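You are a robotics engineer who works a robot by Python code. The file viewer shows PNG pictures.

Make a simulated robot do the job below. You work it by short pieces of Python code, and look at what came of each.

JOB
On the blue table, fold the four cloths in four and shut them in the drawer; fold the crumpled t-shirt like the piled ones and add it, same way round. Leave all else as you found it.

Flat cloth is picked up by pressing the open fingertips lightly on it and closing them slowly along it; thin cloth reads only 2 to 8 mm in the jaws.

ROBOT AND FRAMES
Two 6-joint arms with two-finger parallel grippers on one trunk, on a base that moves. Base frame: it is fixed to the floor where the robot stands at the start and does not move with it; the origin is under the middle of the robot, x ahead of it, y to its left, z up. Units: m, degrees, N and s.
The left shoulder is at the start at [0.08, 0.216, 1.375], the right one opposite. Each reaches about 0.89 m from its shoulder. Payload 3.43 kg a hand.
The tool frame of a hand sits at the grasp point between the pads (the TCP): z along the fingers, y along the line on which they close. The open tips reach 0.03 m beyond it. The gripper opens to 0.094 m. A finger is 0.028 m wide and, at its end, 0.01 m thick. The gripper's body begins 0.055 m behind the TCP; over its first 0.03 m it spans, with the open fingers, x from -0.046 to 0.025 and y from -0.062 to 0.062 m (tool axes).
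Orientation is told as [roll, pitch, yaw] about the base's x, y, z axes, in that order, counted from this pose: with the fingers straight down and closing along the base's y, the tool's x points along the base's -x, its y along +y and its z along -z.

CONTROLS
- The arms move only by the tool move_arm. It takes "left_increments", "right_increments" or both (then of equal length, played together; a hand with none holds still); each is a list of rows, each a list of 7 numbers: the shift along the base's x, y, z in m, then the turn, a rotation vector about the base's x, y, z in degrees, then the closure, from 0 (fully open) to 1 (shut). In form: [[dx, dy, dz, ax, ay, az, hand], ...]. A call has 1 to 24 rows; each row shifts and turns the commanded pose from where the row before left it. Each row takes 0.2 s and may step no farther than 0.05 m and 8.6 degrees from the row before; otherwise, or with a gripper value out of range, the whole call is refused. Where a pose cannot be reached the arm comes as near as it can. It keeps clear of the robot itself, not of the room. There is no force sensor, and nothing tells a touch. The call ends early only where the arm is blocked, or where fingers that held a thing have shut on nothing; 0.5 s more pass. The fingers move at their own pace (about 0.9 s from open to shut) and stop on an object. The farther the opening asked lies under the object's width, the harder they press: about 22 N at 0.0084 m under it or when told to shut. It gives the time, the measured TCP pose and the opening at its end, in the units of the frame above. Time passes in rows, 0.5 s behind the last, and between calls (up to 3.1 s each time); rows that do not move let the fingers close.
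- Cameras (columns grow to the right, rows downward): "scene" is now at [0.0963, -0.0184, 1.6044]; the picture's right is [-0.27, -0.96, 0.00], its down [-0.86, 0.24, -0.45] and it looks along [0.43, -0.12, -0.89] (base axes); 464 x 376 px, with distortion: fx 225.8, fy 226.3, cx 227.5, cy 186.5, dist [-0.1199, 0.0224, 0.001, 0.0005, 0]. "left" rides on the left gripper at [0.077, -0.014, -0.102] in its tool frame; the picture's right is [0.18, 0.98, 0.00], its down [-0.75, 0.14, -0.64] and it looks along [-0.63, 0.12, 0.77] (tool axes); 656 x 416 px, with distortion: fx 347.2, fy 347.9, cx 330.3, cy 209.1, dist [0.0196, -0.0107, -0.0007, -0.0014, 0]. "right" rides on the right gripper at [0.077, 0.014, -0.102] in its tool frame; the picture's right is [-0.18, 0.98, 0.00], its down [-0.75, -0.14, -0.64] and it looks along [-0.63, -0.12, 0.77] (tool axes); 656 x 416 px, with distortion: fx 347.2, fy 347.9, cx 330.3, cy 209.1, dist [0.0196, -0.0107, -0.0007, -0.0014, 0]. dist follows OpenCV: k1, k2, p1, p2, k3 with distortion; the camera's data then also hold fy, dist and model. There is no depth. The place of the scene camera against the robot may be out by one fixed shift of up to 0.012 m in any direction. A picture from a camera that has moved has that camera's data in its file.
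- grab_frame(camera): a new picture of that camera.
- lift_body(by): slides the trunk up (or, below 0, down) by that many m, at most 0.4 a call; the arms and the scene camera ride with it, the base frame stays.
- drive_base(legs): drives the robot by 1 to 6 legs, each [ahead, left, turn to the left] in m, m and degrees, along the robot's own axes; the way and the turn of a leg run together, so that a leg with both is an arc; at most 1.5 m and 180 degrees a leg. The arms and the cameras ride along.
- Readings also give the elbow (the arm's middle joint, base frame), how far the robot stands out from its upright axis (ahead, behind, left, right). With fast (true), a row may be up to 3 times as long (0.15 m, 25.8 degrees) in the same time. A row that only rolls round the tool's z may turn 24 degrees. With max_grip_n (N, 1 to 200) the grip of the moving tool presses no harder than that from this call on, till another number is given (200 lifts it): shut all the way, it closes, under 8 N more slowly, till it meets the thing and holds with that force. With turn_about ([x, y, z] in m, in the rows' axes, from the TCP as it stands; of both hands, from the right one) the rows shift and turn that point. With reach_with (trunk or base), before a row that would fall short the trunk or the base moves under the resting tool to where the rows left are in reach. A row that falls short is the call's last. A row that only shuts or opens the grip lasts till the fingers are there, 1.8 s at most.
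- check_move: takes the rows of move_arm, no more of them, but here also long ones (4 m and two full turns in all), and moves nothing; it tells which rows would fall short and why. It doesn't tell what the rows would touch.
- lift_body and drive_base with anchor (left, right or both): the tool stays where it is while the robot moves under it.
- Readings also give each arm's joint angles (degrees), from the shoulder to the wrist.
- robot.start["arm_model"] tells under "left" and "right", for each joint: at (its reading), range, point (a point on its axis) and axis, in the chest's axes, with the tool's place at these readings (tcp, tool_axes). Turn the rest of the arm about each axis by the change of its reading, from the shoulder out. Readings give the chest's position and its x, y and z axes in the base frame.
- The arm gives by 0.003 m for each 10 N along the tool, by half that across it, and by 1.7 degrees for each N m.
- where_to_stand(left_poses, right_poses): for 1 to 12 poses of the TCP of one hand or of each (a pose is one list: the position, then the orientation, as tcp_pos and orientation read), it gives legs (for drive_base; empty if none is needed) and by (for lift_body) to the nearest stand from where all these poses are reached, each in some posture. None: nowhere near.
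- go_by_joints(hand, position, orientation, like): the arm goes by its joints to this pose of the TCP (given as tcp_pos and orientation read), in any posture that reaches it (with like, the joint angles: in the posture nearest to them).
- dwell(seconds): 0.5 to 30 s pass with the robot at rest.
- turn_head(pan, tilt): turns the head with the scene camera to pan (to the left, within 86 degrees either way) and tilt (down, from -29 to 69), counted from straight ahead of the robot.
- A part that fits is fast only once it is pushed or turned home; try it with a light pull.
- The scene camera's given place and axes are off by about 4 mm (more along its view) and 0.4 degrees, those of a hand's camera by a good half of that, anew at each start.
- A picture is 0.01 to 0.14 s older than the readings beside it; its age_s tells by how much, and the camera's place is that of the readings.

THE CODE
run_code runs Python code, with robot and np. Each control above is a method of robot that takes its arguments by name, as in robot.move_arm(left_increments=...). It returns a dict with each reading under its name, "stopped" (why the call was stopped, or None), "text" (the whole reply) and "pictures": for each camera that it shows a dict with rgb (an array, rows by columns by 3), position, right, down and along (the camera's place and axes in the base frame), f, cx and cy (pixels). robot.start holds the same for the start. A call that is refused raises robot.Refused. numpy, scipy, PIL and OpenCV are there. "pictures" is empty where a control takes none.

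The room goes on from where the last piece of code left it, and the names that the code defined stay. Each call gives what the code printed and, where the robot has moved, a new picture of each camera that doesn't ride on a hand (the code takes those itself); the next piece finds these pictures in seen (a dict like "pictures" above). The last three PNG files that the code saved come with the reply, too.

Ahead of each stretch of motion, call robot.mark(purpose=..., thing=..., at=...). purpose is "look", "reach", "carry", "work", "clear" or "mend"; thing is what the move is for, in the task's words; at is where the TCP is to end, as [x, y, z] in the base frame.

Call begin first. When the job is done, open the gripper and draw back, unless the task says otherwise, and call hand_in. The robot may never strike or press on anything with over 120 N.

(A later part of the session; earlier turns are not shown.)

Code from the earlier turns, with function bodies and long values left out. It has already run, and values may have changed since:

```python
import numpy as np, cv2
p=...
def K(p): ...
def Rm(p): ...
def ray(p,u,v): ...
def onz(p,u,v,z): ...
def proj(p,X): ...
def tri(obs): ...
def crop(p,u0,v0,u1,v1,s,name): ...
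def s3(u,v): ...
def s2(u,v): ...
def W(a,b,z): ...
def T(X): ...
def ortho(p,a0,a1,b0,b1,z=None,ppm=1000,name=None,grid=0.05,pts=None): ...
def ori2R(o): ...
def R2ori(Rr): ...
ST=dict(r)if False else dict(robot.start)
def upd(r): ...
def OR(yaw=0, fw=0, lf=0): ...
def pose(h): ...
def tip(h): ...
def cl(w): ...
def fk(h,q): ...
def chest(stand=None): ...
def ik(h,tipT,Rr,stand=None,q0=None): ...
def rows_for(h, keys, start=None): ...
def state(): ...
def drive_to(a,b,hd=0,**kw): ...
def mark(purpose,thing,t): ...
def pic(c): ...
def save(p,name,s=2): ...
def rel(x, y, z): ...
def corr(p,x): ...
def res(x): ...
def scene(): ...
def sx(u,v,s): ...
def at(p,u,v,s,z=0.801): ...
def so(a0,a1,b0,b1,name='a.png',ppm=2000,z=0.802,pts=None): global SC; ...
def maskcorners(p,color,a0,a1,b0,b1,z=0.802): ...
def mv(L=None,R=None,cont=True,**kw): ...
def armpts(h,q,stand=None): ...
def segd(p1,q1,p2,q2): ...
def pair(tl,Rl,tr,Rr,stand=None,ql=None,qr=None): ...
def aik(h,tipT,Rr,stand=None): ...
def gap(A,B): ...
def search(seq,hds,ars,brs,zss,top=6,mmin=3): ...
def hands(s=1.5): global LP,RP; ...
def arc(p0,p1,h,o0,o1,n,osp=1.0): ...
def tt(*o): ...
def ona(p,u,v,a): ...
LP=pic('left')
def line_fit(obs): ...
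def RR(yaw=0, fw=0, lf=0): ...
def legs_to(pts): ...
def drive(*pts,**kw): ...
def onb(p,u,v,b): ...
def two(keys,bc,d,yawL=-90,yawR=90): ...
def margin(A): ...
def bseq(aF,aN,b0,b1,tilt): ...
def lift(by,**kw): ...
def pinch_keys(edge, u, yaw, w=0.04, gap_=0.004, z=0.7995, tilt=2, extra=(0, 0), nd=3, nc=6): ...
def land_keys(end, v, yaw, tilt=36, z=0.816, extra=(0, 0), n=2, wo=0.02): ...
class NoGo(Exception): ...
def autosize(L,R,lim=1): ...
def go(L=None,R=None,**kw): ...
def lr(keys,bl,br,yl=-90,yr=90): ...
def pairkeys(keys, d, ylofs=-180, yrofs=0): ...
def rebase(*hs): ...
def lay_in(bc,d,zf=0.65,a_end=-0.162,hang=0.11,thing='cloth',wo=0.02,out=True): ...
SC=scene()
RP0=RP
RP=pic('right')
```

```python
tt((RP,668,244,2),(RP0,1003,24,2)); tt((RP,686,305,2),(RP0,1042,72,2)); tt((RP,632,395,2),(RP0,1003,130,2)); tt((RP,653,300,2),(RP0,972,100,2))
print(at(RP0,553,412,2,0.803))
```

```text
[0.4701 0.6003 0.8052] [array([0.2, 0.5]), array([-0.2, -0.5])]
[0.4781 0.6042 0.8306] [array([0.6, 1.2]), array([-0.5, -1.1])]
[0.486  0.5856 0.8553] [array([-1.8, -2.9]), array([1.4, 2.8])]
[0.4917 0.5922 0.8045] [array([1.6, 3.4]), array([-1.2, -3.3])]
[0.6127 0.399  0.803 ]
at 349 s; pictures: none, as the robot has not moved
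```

```python
rebase()
go(R=[(2,(0.466,0.601,0.845),OR(0,0),cl(0.027)),(3,(0.474,0.601,0.806),None,None),(1,None,None,1.0)])
assert ST['right_opening']>0.001
mark('work','yellow cloth',(0.2,0.8,1.25))
go(R=[(3,(0.48,0.60,0.90),OR(0,10),None),(7,(0.47,0.66,1.15),OR(20,50,5),None),(4,(0.45,0.74,1.26),OR(40,62,15),None)])
SC=scene(); save(SC,'a.png',2.5)
```

```text
left tip [0.1122 1.0731 0.8757] open 0.0259 q [-17.6, -4.6, 0.0, 117.7, -3.6, -101.5, -73.7] 
right tip [0.4744 0.6011 0.8054] open 0.0053 q [30.8, 23.2, 0.0, 69.9, 0.0, -93.0, -0.7] err mm [ 0.3  0.1 -0.6]
robot [-0.199  0.754  1.379] hd 30.3 t 352.1
left tip [0.1121 1.073  0.8758] open 0.0259 q [-17.6, -4.6, 0.0, 117.7, -3.6, -101.5, -73.7] 
right tip [0.4507 0.7394 1.2596] open 0.0032 q [12.8, 23.3, 0.0, 144.7, -3.6, -104.2, -25.8] err mm [ 0.6 -0.5 -0.4]
robot [-0.199  0.754  1.379] hd 30.3 t 355.8
at 356 s; pictures: scene, a.png
```

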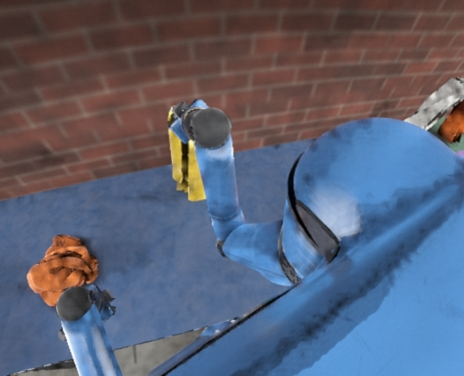

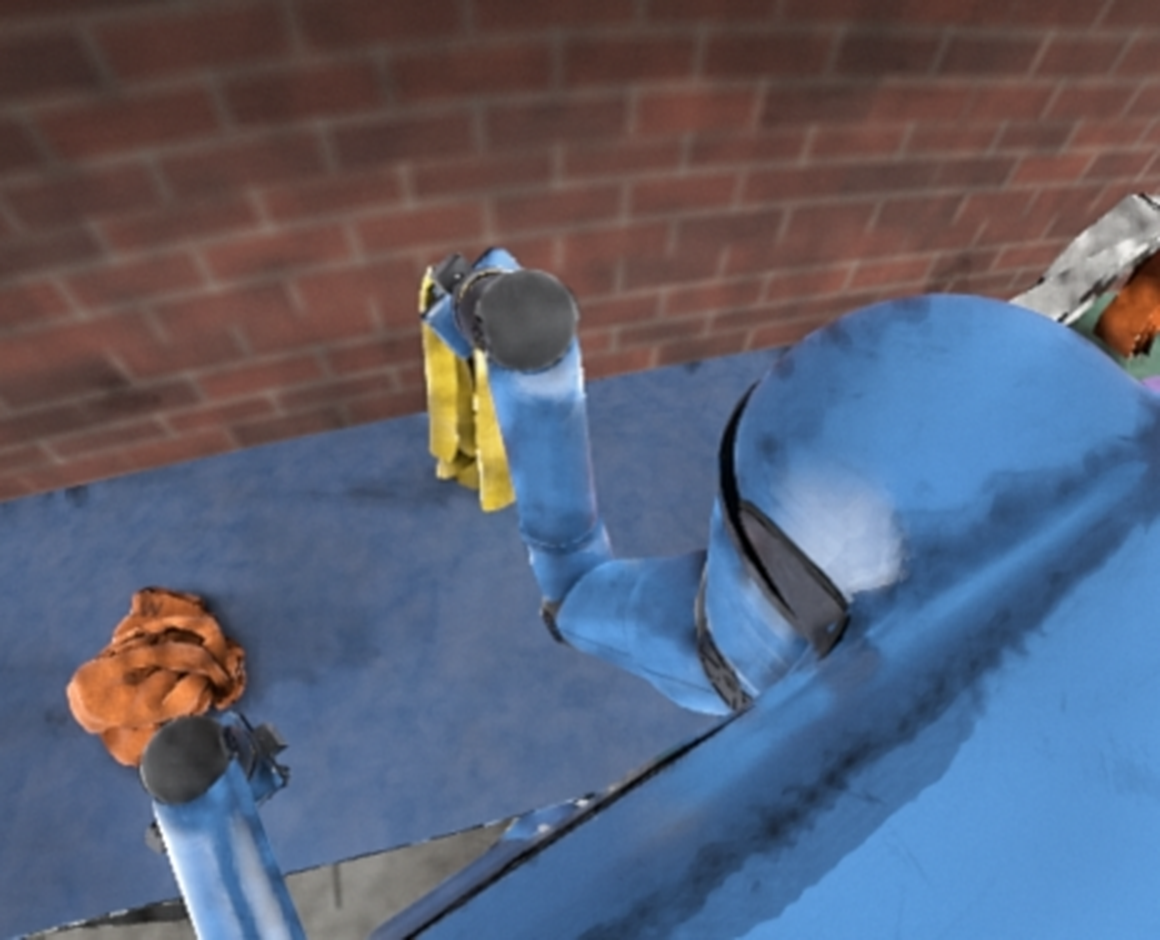

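```python
state()
import inspect
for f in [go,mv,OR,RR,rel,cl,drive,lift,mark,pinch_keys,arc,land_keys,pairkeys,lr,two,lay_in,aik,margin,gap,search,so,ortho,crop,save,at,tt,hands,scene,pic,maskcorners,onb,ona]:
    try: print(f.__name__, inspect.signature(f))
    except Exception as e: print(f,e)
p=scene(); crop(p,0,0,464,376,2.5,'s.png')
hands(1.5)
```

```text
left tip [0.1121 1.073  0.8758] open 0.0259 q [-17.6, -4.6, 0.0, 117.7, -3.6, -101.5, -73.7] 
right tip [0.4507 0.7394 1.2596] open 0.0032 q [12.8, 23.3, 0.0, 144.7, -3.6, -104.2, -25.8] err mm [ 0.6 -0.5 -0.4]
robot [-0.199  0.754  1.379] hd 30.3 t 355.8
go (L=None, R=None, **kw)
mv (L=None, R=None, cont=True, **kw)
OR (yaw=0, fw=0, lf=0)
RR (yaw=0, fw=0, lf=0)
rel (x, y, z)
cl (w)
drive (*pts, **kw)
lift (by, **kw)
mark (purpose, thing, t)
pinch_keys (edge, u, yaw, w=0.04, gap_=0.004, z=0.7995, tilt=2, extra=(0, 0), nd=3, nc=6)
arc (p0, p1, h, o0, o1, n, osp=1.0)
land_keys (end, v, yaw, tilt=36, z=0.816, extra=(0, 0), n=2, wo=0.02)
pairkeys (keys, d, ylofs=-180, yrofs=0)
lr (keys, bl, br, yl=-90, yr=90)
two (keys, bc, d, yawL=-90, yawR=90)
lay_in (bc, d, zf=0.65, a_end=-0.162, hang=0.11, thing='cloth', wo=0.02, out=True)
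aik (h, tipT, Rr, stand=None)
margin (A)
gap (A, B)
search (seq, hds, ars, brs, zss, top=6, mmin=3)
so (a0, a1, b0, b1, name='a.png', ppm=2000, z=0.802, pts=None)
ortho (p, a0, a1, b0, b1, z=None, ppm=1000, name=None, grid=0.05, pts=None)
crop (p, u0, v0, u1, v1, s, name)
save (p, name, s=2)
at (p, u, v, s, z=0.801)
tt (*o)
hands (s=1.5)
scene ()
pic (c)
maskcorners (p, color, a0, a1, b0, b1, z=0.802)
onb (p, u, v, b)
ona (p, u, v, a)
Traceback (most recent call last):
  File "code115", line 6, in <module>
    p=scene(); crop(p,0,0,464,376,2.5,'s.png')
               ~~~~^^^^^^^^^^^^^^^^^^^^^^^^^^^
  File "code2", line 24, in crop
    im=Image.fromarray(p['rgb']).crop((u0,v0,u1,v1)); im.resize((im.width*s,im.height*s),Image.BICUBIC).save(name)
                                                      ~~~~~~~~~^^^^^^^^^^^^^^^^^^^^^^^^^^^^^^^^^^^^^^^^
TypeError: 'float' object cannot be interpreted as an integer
at 359 s; pictures: none, as the robot has not moved
```

```python
p=scene(); crop(p,0,0,464,376,3,'s.png')
hands(1.5)
```

```text
at 364 s; pictures: s.png, a.png, b.png
```

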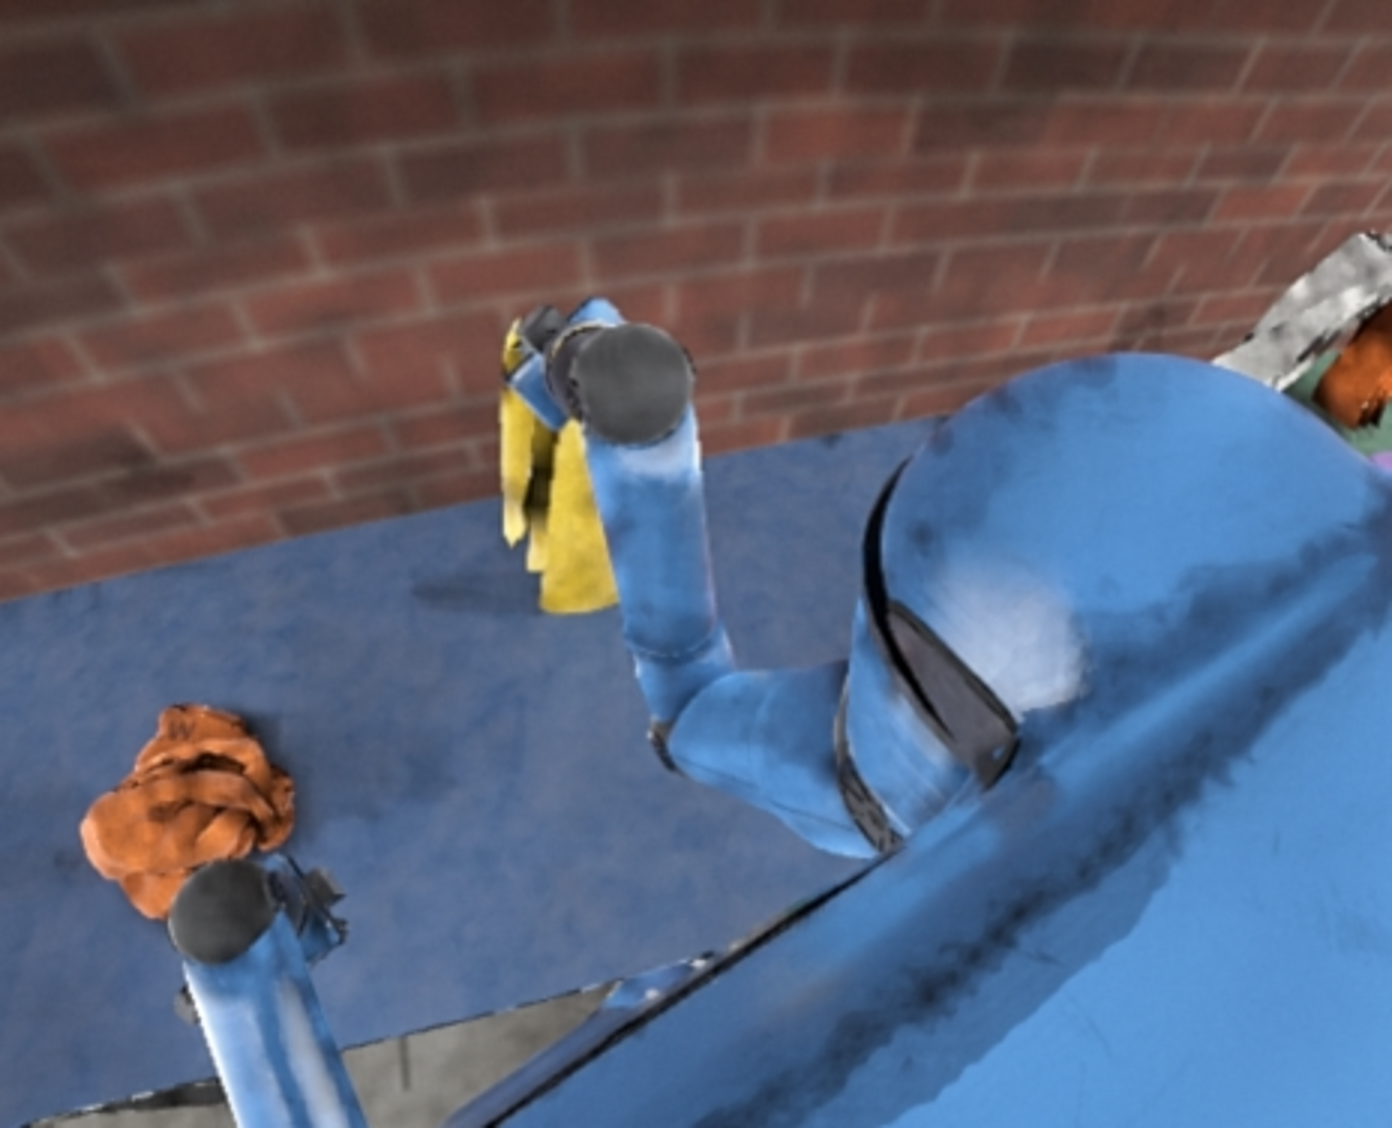

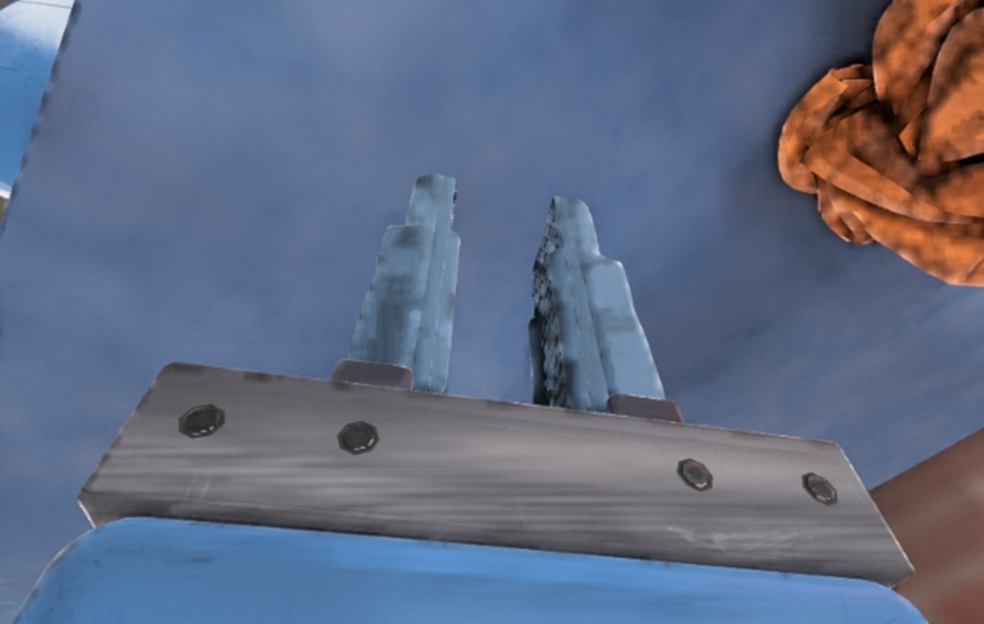

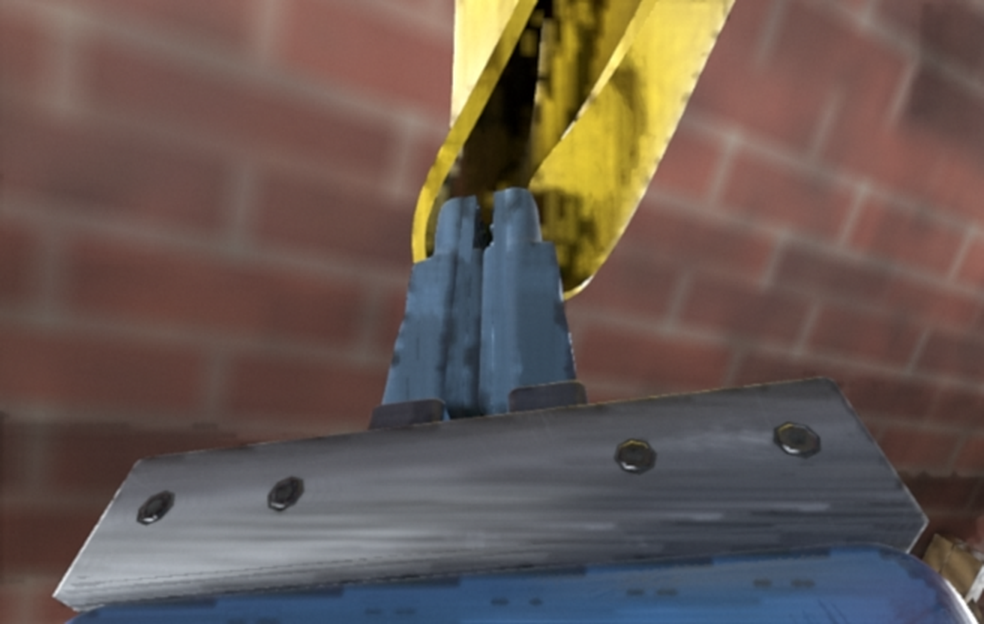

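```python
mark('carry','yellow cloth',(0.15,0.77,1.26))
drive((-0.40,0.85,0))
upd(robot.turn_head(pan=0,tilt=58))
state()
for h,t,R in [('right',rel(0.55,-0.08,1.27),RR(0,62,0)),('left',rel(0.43,0.02,0.97),RR(0,65,-20))]:
    A=aik(h,t,R); print(h,t,A if not isinstance(A,dict) else {k:np.round(v,2) for k,v in A.items()}, margin(A))
```

```text
left tip [0.0347 0.966  0.876 ] open 0.0259 q [-17.6, -4.6, 0.0, 117.7, -3.6, -101.5, -73.7] 
right tip [0.1547 0.5067 1.2605] open 0.0035 q [12.8, 23.3, 0.0, 144.7, -3.5, -104.3, -25.9] 
robot [-0.396  0.851  1.379] hd -0.8 t 366.3
left tip [0.0357 0.9655 0.8756] open 0.0259 q [-17.6, -4.6, 0.0, 117.7, -3.6, -101.5, -73.7] 
right tip [0.1561 0.5059 1.2595] open 0.0035 q [12.8, 23.3, 0.0, 144.7, -3.5, -104.3, -25.9] 
robot [-0.395  0.85   1.379] hd -0.8 t 368.0
right (np.float64(0.15449281735375298), np.float64(0.7637642682700599), np.float64(1.27)) {'q': array([ -27.39,   27.58,  141.73,  -25.47, -108.41,    5.17]), 'el': array([0.48, 0.39, 1.08]), 'wr': array([0.57, 0.41, 1.38]), 'fa': array([0.52, 0.4 , 1.07]), 'tcp': array([0.75, 0.36, 1.28]), 'R': array([[-0.45,  0.28,  0.85],
       [ 0.13,  0.96, -0.24],
       [-0.88,  0.  , -0.47]]), 'sh': array([0.28, 0.35, 1.38])} 5.266258235998805
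left (np.float64(0.035675478631344744), np.float64(0.8651696429743849), np.float64(0.97)) {'q': array([-42.68, -26.02, 126.4 , -37.52, -40.87,  57.34]), 'el': array([0.34, 0.87, 1.04]), 'wr': array([0.5 , 0.6 , 1.06]), 'fa': array([0.34, 0.87, 1.  ]), 'tcp': array([0.66, 0.5 , 0.98]), 'R': array([[-0.46,  0.43,  0.78],
       [-0.05,  0.86, -0.51],
       [-0.89, -0.27, -0.37]]), 'sh': array([0.4 , 0.77, 1.38])} 13.322553258771059
at 368 s; pictures: scene
```

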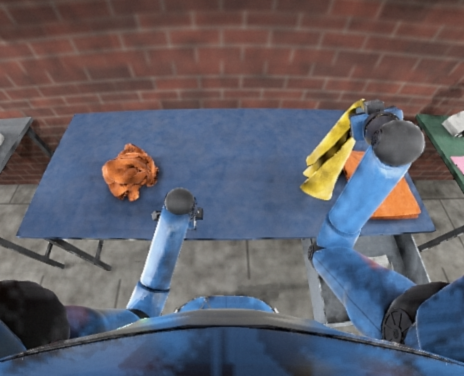

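```python
rebase()
mark('reach','yellow cloth',(0.02,0.91,0.985))
go(L=[(8,(0.02,0.91,0.985),OR(0,68,-20),cl(0.03))],R=[(8,(0.16,0.765,1.27),OR(0,62,0),None)])
robot.dwell(seconds=0.8)
state()
p=scene(); crop(p,160,70,320,230,6,'s.png')
hands(1.5)
```

```text
left tip [0.0195 0.9108 0.9849] open 0.029 q [-36.9, -33.6, 0.0, 131.1, -37.9, -33.8, 56.4] err mm [-0.5  0.8 -0.1]
right tip [0.1595 0.7649 1.2699] open 0.0032 q [-26.5, 27.8, 0.0, 141.1, -23.6, -108.0, 5.0] err mm [-0.5 -0.2 -0.1]
robot [-0.395  0.85   1.379] hd -0.8 t 372.2
left tip [0.0195 0.9108 0.9849] open 0.029 q [-36.9, -33.6, 0.0, 131.1, -37.9, -33.8, 56.4] err mm [-0.5  0.8 -0.1]
right tip [0.1595 0.7649 1.2699] open 0.0032 q [-26.5, 27.8, 0.0, 141.1, -23.6, -108.0, 5.0] err mm [-0.5 -0.2 -0.1]
robot [-0.395  0.85   1.379] hd -0.8 t 372.2
at 374 s; pictures: scene, s.png, a.png, b.png
```

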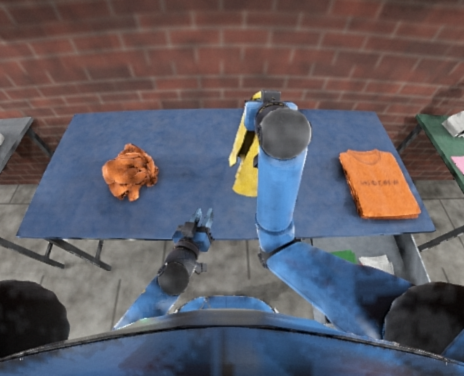

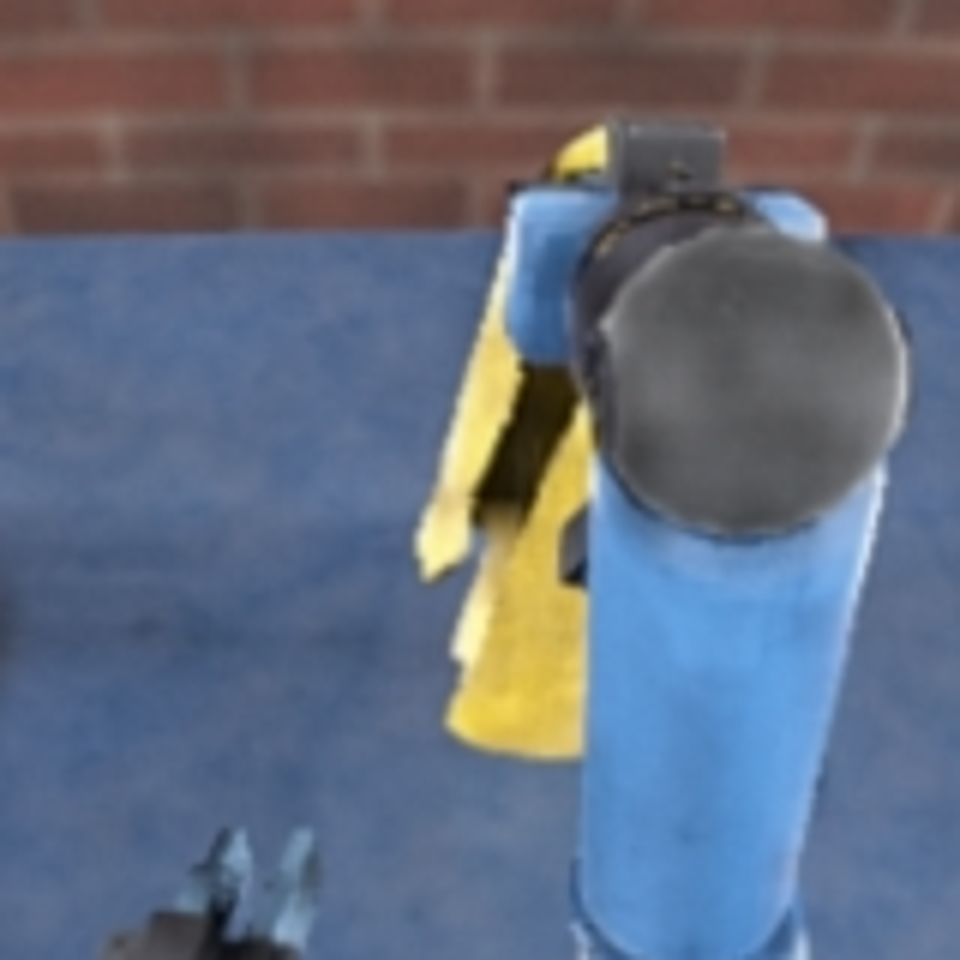

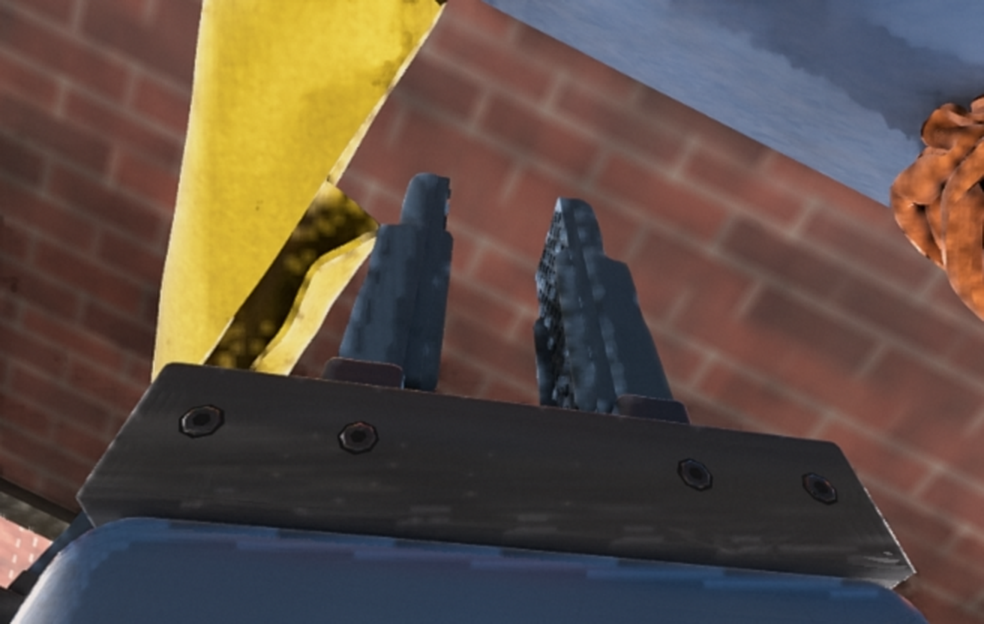

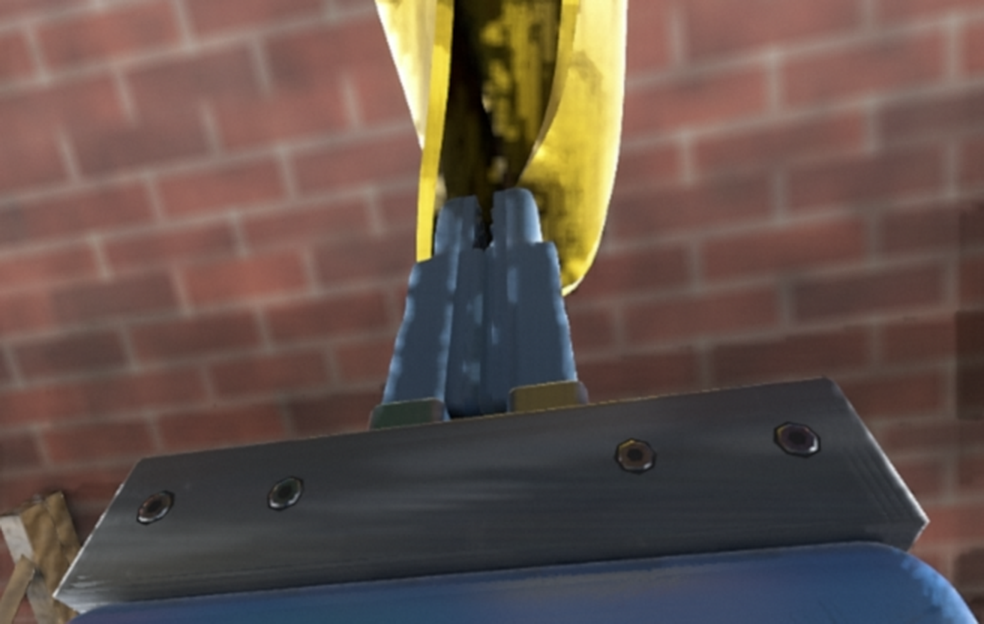

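```python
print(tt((p,160+428/6,70+580/6,1),(LP,381,230,1.5)))
print(tt((p,160+418/6,70+545/6,1),(LP,381,230,1.5)))
print('right flap corner?',tt((p,160+447/6,70+725/6,1),(LP,443,5,1.5)))
print('right flap corner?',tt((p,160+462/6,70+662/6,1),(LP,443,5,1.5)))
crop(LP,130,0,330,260,5,'a.png')
crop(p,215,140,265,205,16,'b.png')
```

```text
[0.1536 0.8383 1.0342] [array([-2.3, -0.6]), array([-8. , -4.7])]
[0.15363482 0.83826423 1.03423123]
[0.1719 0.8387 1.0392] [array([-0.8, -0.2]), array([-2.5, -1.5])]
[0.17193239 0.83865964 1.0392142 ]
[0.1346 0.8277 0.9191] [array([-2.9, -1. ]), array([-13.7, -10.6])]
right flap corner? [0.13464691 0.82766629 0.91905672]
[0.1839 0.815  0.9118] [array([-2.3, -0.8]), array([-9.4, -7.4])]
right flap corner? [0.18389117 0.81498531 0.91184603]
at 374 s; pictures: a.png, b.png
```

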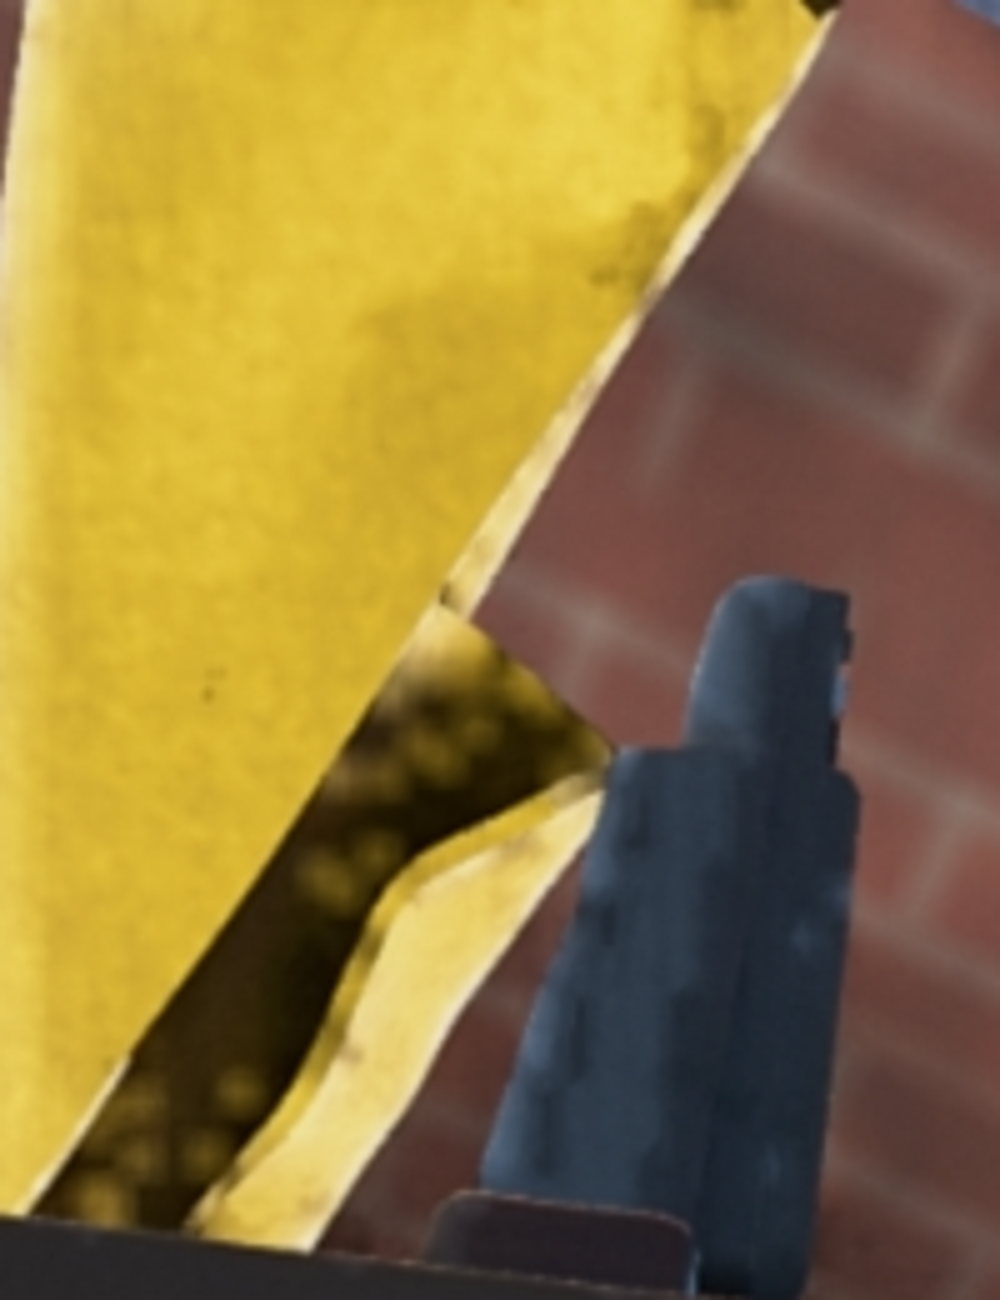

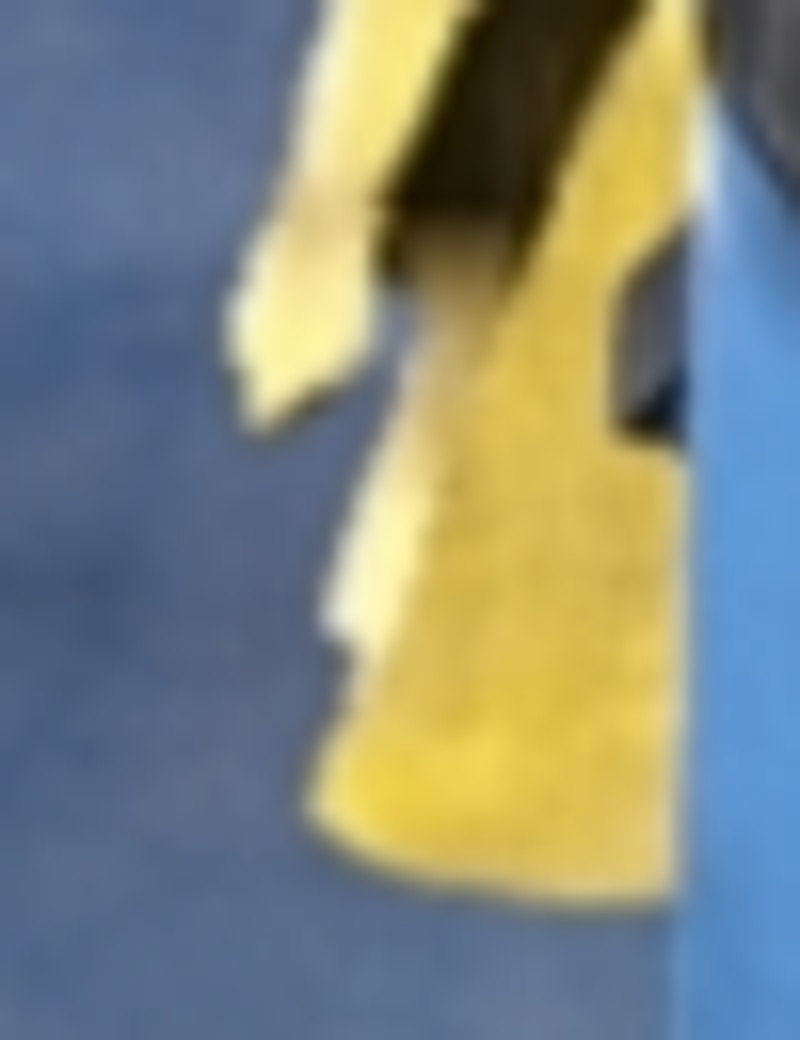

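```python
print(type(OR(0,0,0)))
from scipy.spatial.transform import Rotation as Rot
def OZ(psi,yaw=0,fw=0,lf=0):
    R0=OR(yaw,fw,lf); Z=Rot.from_euler('z',psi,degrees=True)
    return Z*R0 if isinstance(R0,Rot) else Z.as_matrix()@R0
t=(0.112,0.853,1.047)
A=aik('left',t,OZ(-22,0,80)); print(np.round(A['q']),margin(A))
B=aik('right',tip('right'),OR(0,62,0)); print(gap(A,B))
mark('reach','yellow cloth',(0.175,0.828,1.04))
go(L=[(5,t,OZ(-22,0,80),cl(0.04))])
robot.dwell(seconds=0.5)
p=scene(); crop(p,200,130,280,210,12,'s.png')
LP=pic('left'); save(LP,'a.png',2)
```

```text
<class 'numpy.ndarray'>
[-30. -17. 125. -18. -30.  17.] 21.69791480160538
0.18471197623904534
left tip [0.1116 0.8543 1.0474] open 0.0409 q [-29.9, -16.8, 0.0, 125.5, -17.1, -29.7, 16.4] err mm [-0.4  1.3  0.4]
right tip [0.1594 0.7657 1.2701] open 0.0032 q [-26.6, 27.9, 0.0, 141.1, -23.7, -108.0, 5.0] err mm [-0.6  0.6  0.1]
robot [-0.395  0.85   1.379] hd -0.8 t 376.4
at 378 s; pictures: scene, s.png, a.png
```

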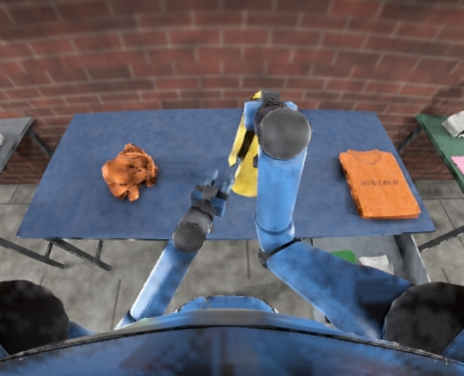

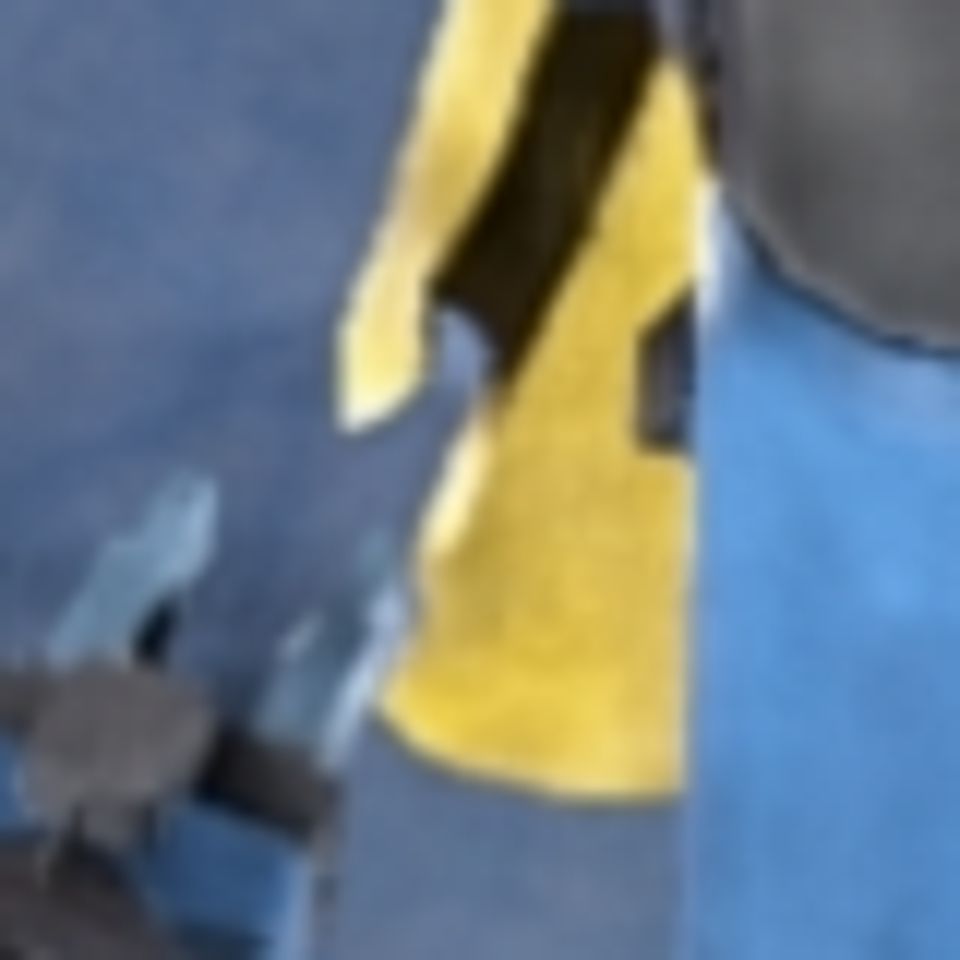

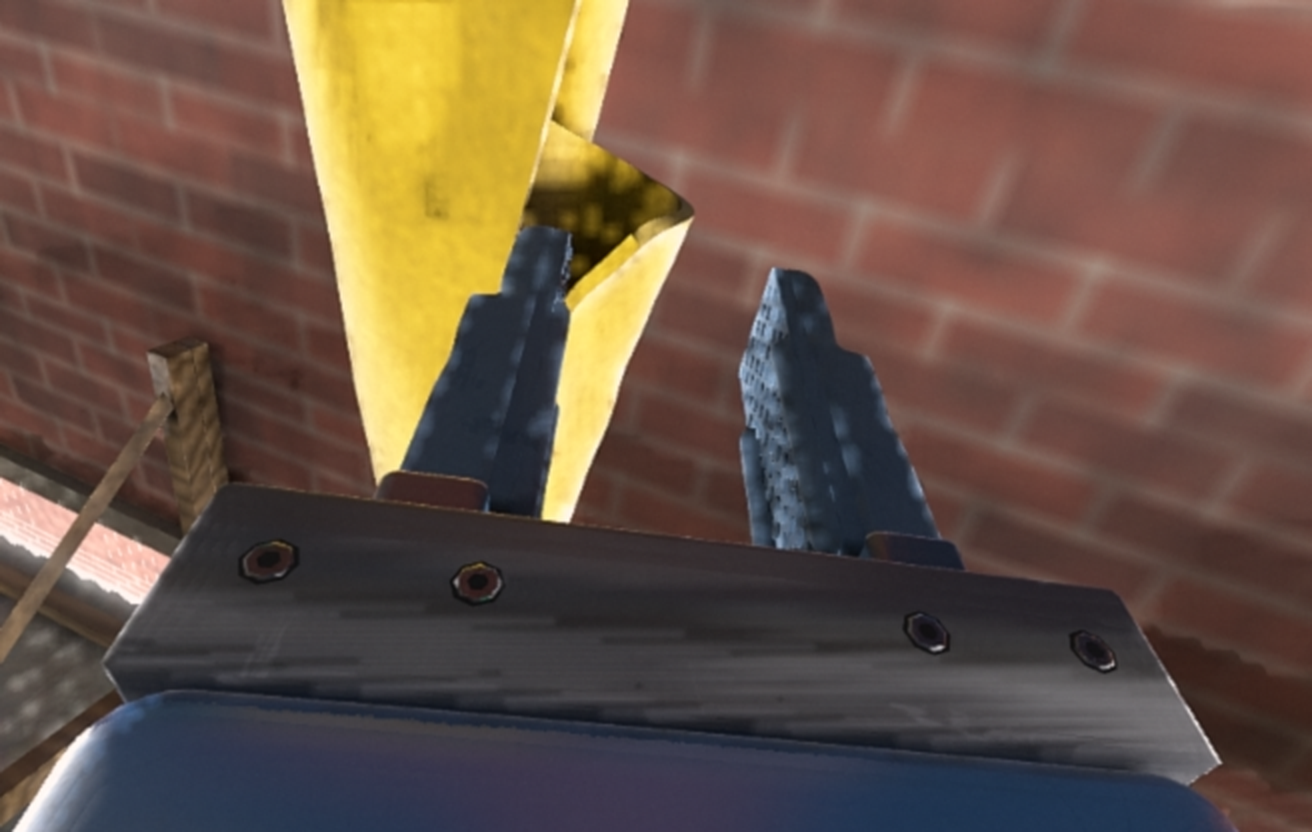

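```python
tt((p,200+348/12,130+432/12,1),(LP,635,238,2))
tt((p,200+338/12,130+335/12,1),(LP,692,210,2))
tt((p,200+422/12,130+370/12,1),(LP,568,300,2))
tt((p,200+480/12,130+330/12,1),(LP,552,122,2))
crop(LP,240,30,380,200,7,'a.png')
```

```text
[0.1449 0.8363 1.0449] [array([0.7, 0.3]), array([4.4, 1.8])]
[0.1803 0.8393 1.0422] [array([0.5, 0.1]), array([2.5, 1. ])]
[0.147  0.8181 1.0682] [array([0.6, 0.3]), array([3.5, 1.4])]
[0.187  0.7941 1.0304] [array([2.2, 1.3]), array([12.7,  6.2])]
at 378 s; pictures: a.png
```

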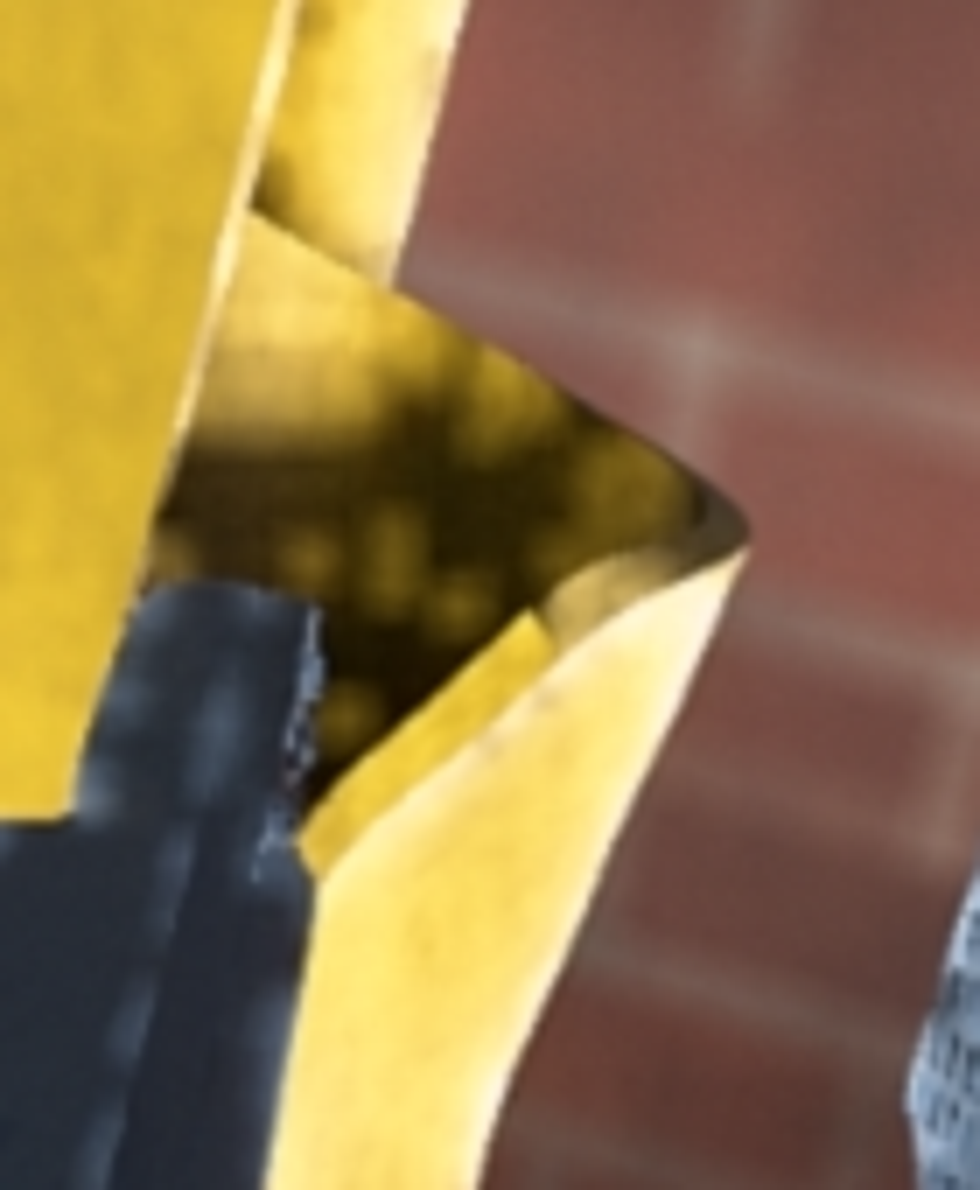

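```python
mark('reach','yellow cloth',(0.167,0.830,1.057))
go(L=[(2,(0.134,0.835,1.055),OZ(-12,0,82),None),(2,(0.167,0.830,1.057),OZ(-9,0,83),None),(5,(0.168,0.830,1.057),None,1.0)])
p=scene(); crop(p,200,130,280,210,10,'s.png')
LP=pic('left'); save(LP,'a.png',2)
```

```text
left tip [0.168  0.8313 1.0567] open 0.0035 q [-37.6, -4.8, 0.0, 114.3, -50.0, -39.1, 46.6] err mm [ 0.   1.3 -0.3]
right tip [0.1594 0.7657 1.2701] open 0.0032 q [-26.6, 27.9, 0.0, 141.1, -23.7, -108.0, 5.0] err mm [-0.6  0.6  0.1]
robot [-0.395  0.85   1.379] hd -0.8 t 381.0
at 381 s; pictures: scene, s.png, a.png
```

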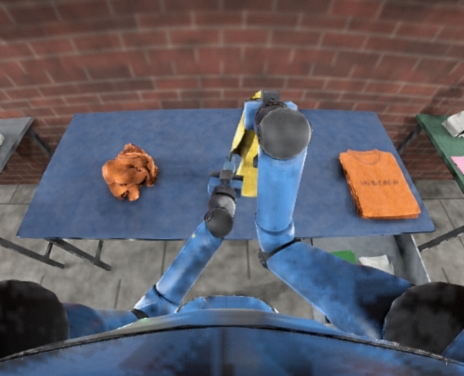

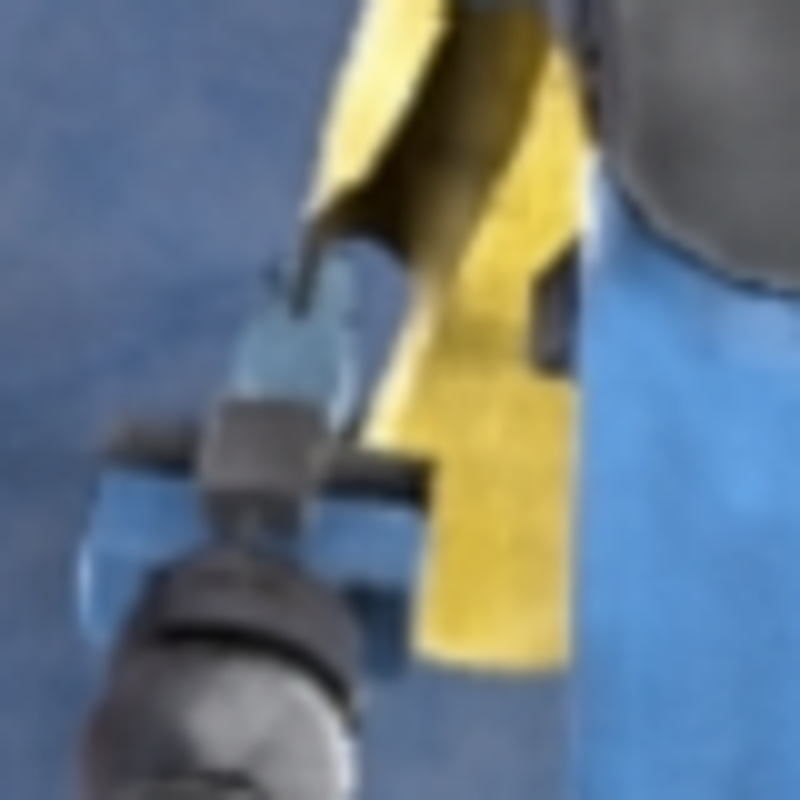

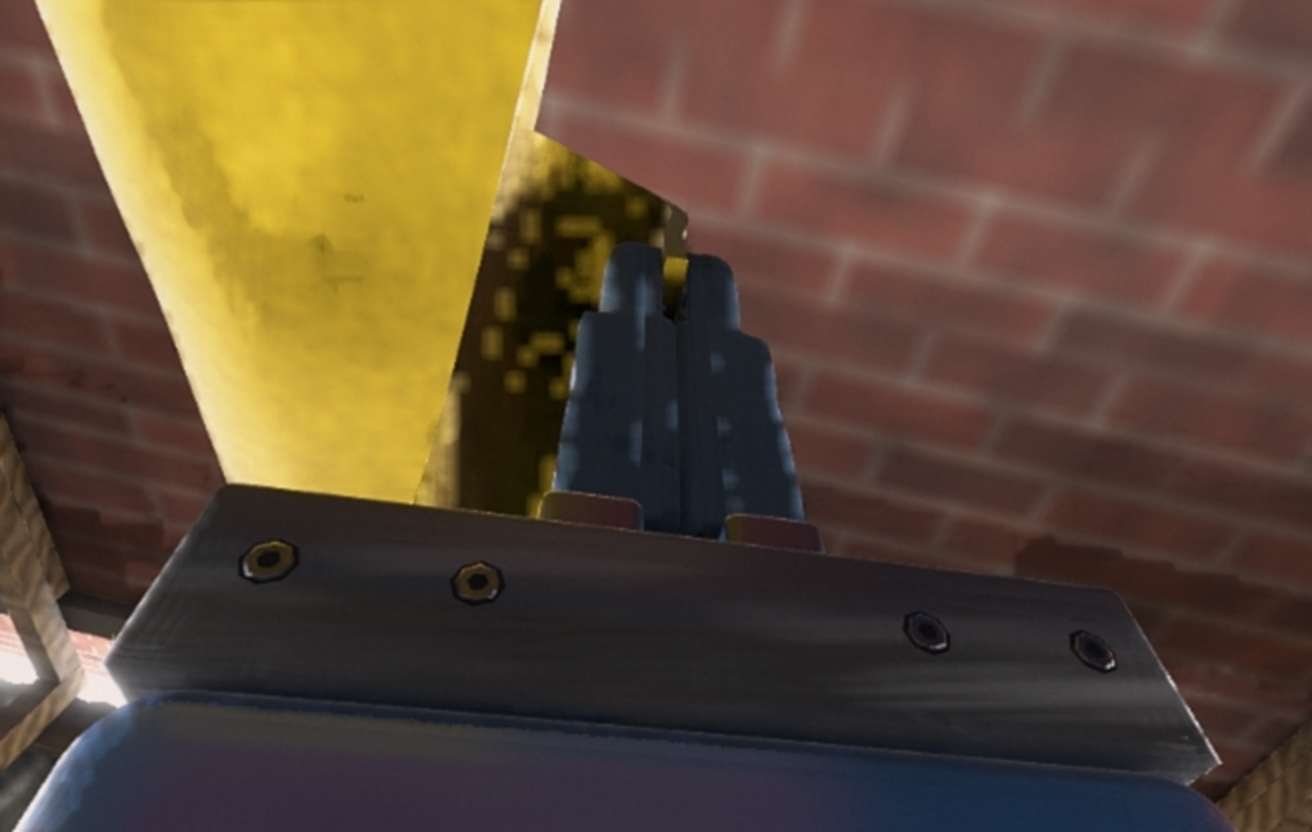

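```python
mark('work','yellow cloth',(0.13,0.97,1.16))
go(L=[(12,(0.13,0.965,1.16),OR(-90,54,0),None)],R=[(12,(0.13,0.725,1.16),OR(90,54,0),None)])
robot.dwell(seconds=0.5)
p=scene(); crop(p,150,80,310,230,6,'s.png')
hands(1.5)
```

```text
left tip [0.1297 0.9656 1.1593] open 0.0032 q [-20.8, 9.9, 0.0, 144.2, -17.6, -101.7, -80.5] err mm [-0.2  0.7 -0.6]
right tip [0.1289 0.7251 1.1601] open 0.0032 q [-20.3, 10.1, 0.0, 144.0, -16.0, -101.4, -81.7] err mm [-1.1  0.1  0.2]
robot [-0.395  0.851  1.379] hd -0.8 t 384.0
at 386 s; pictures: scene, s.png, a.png, b.png
```

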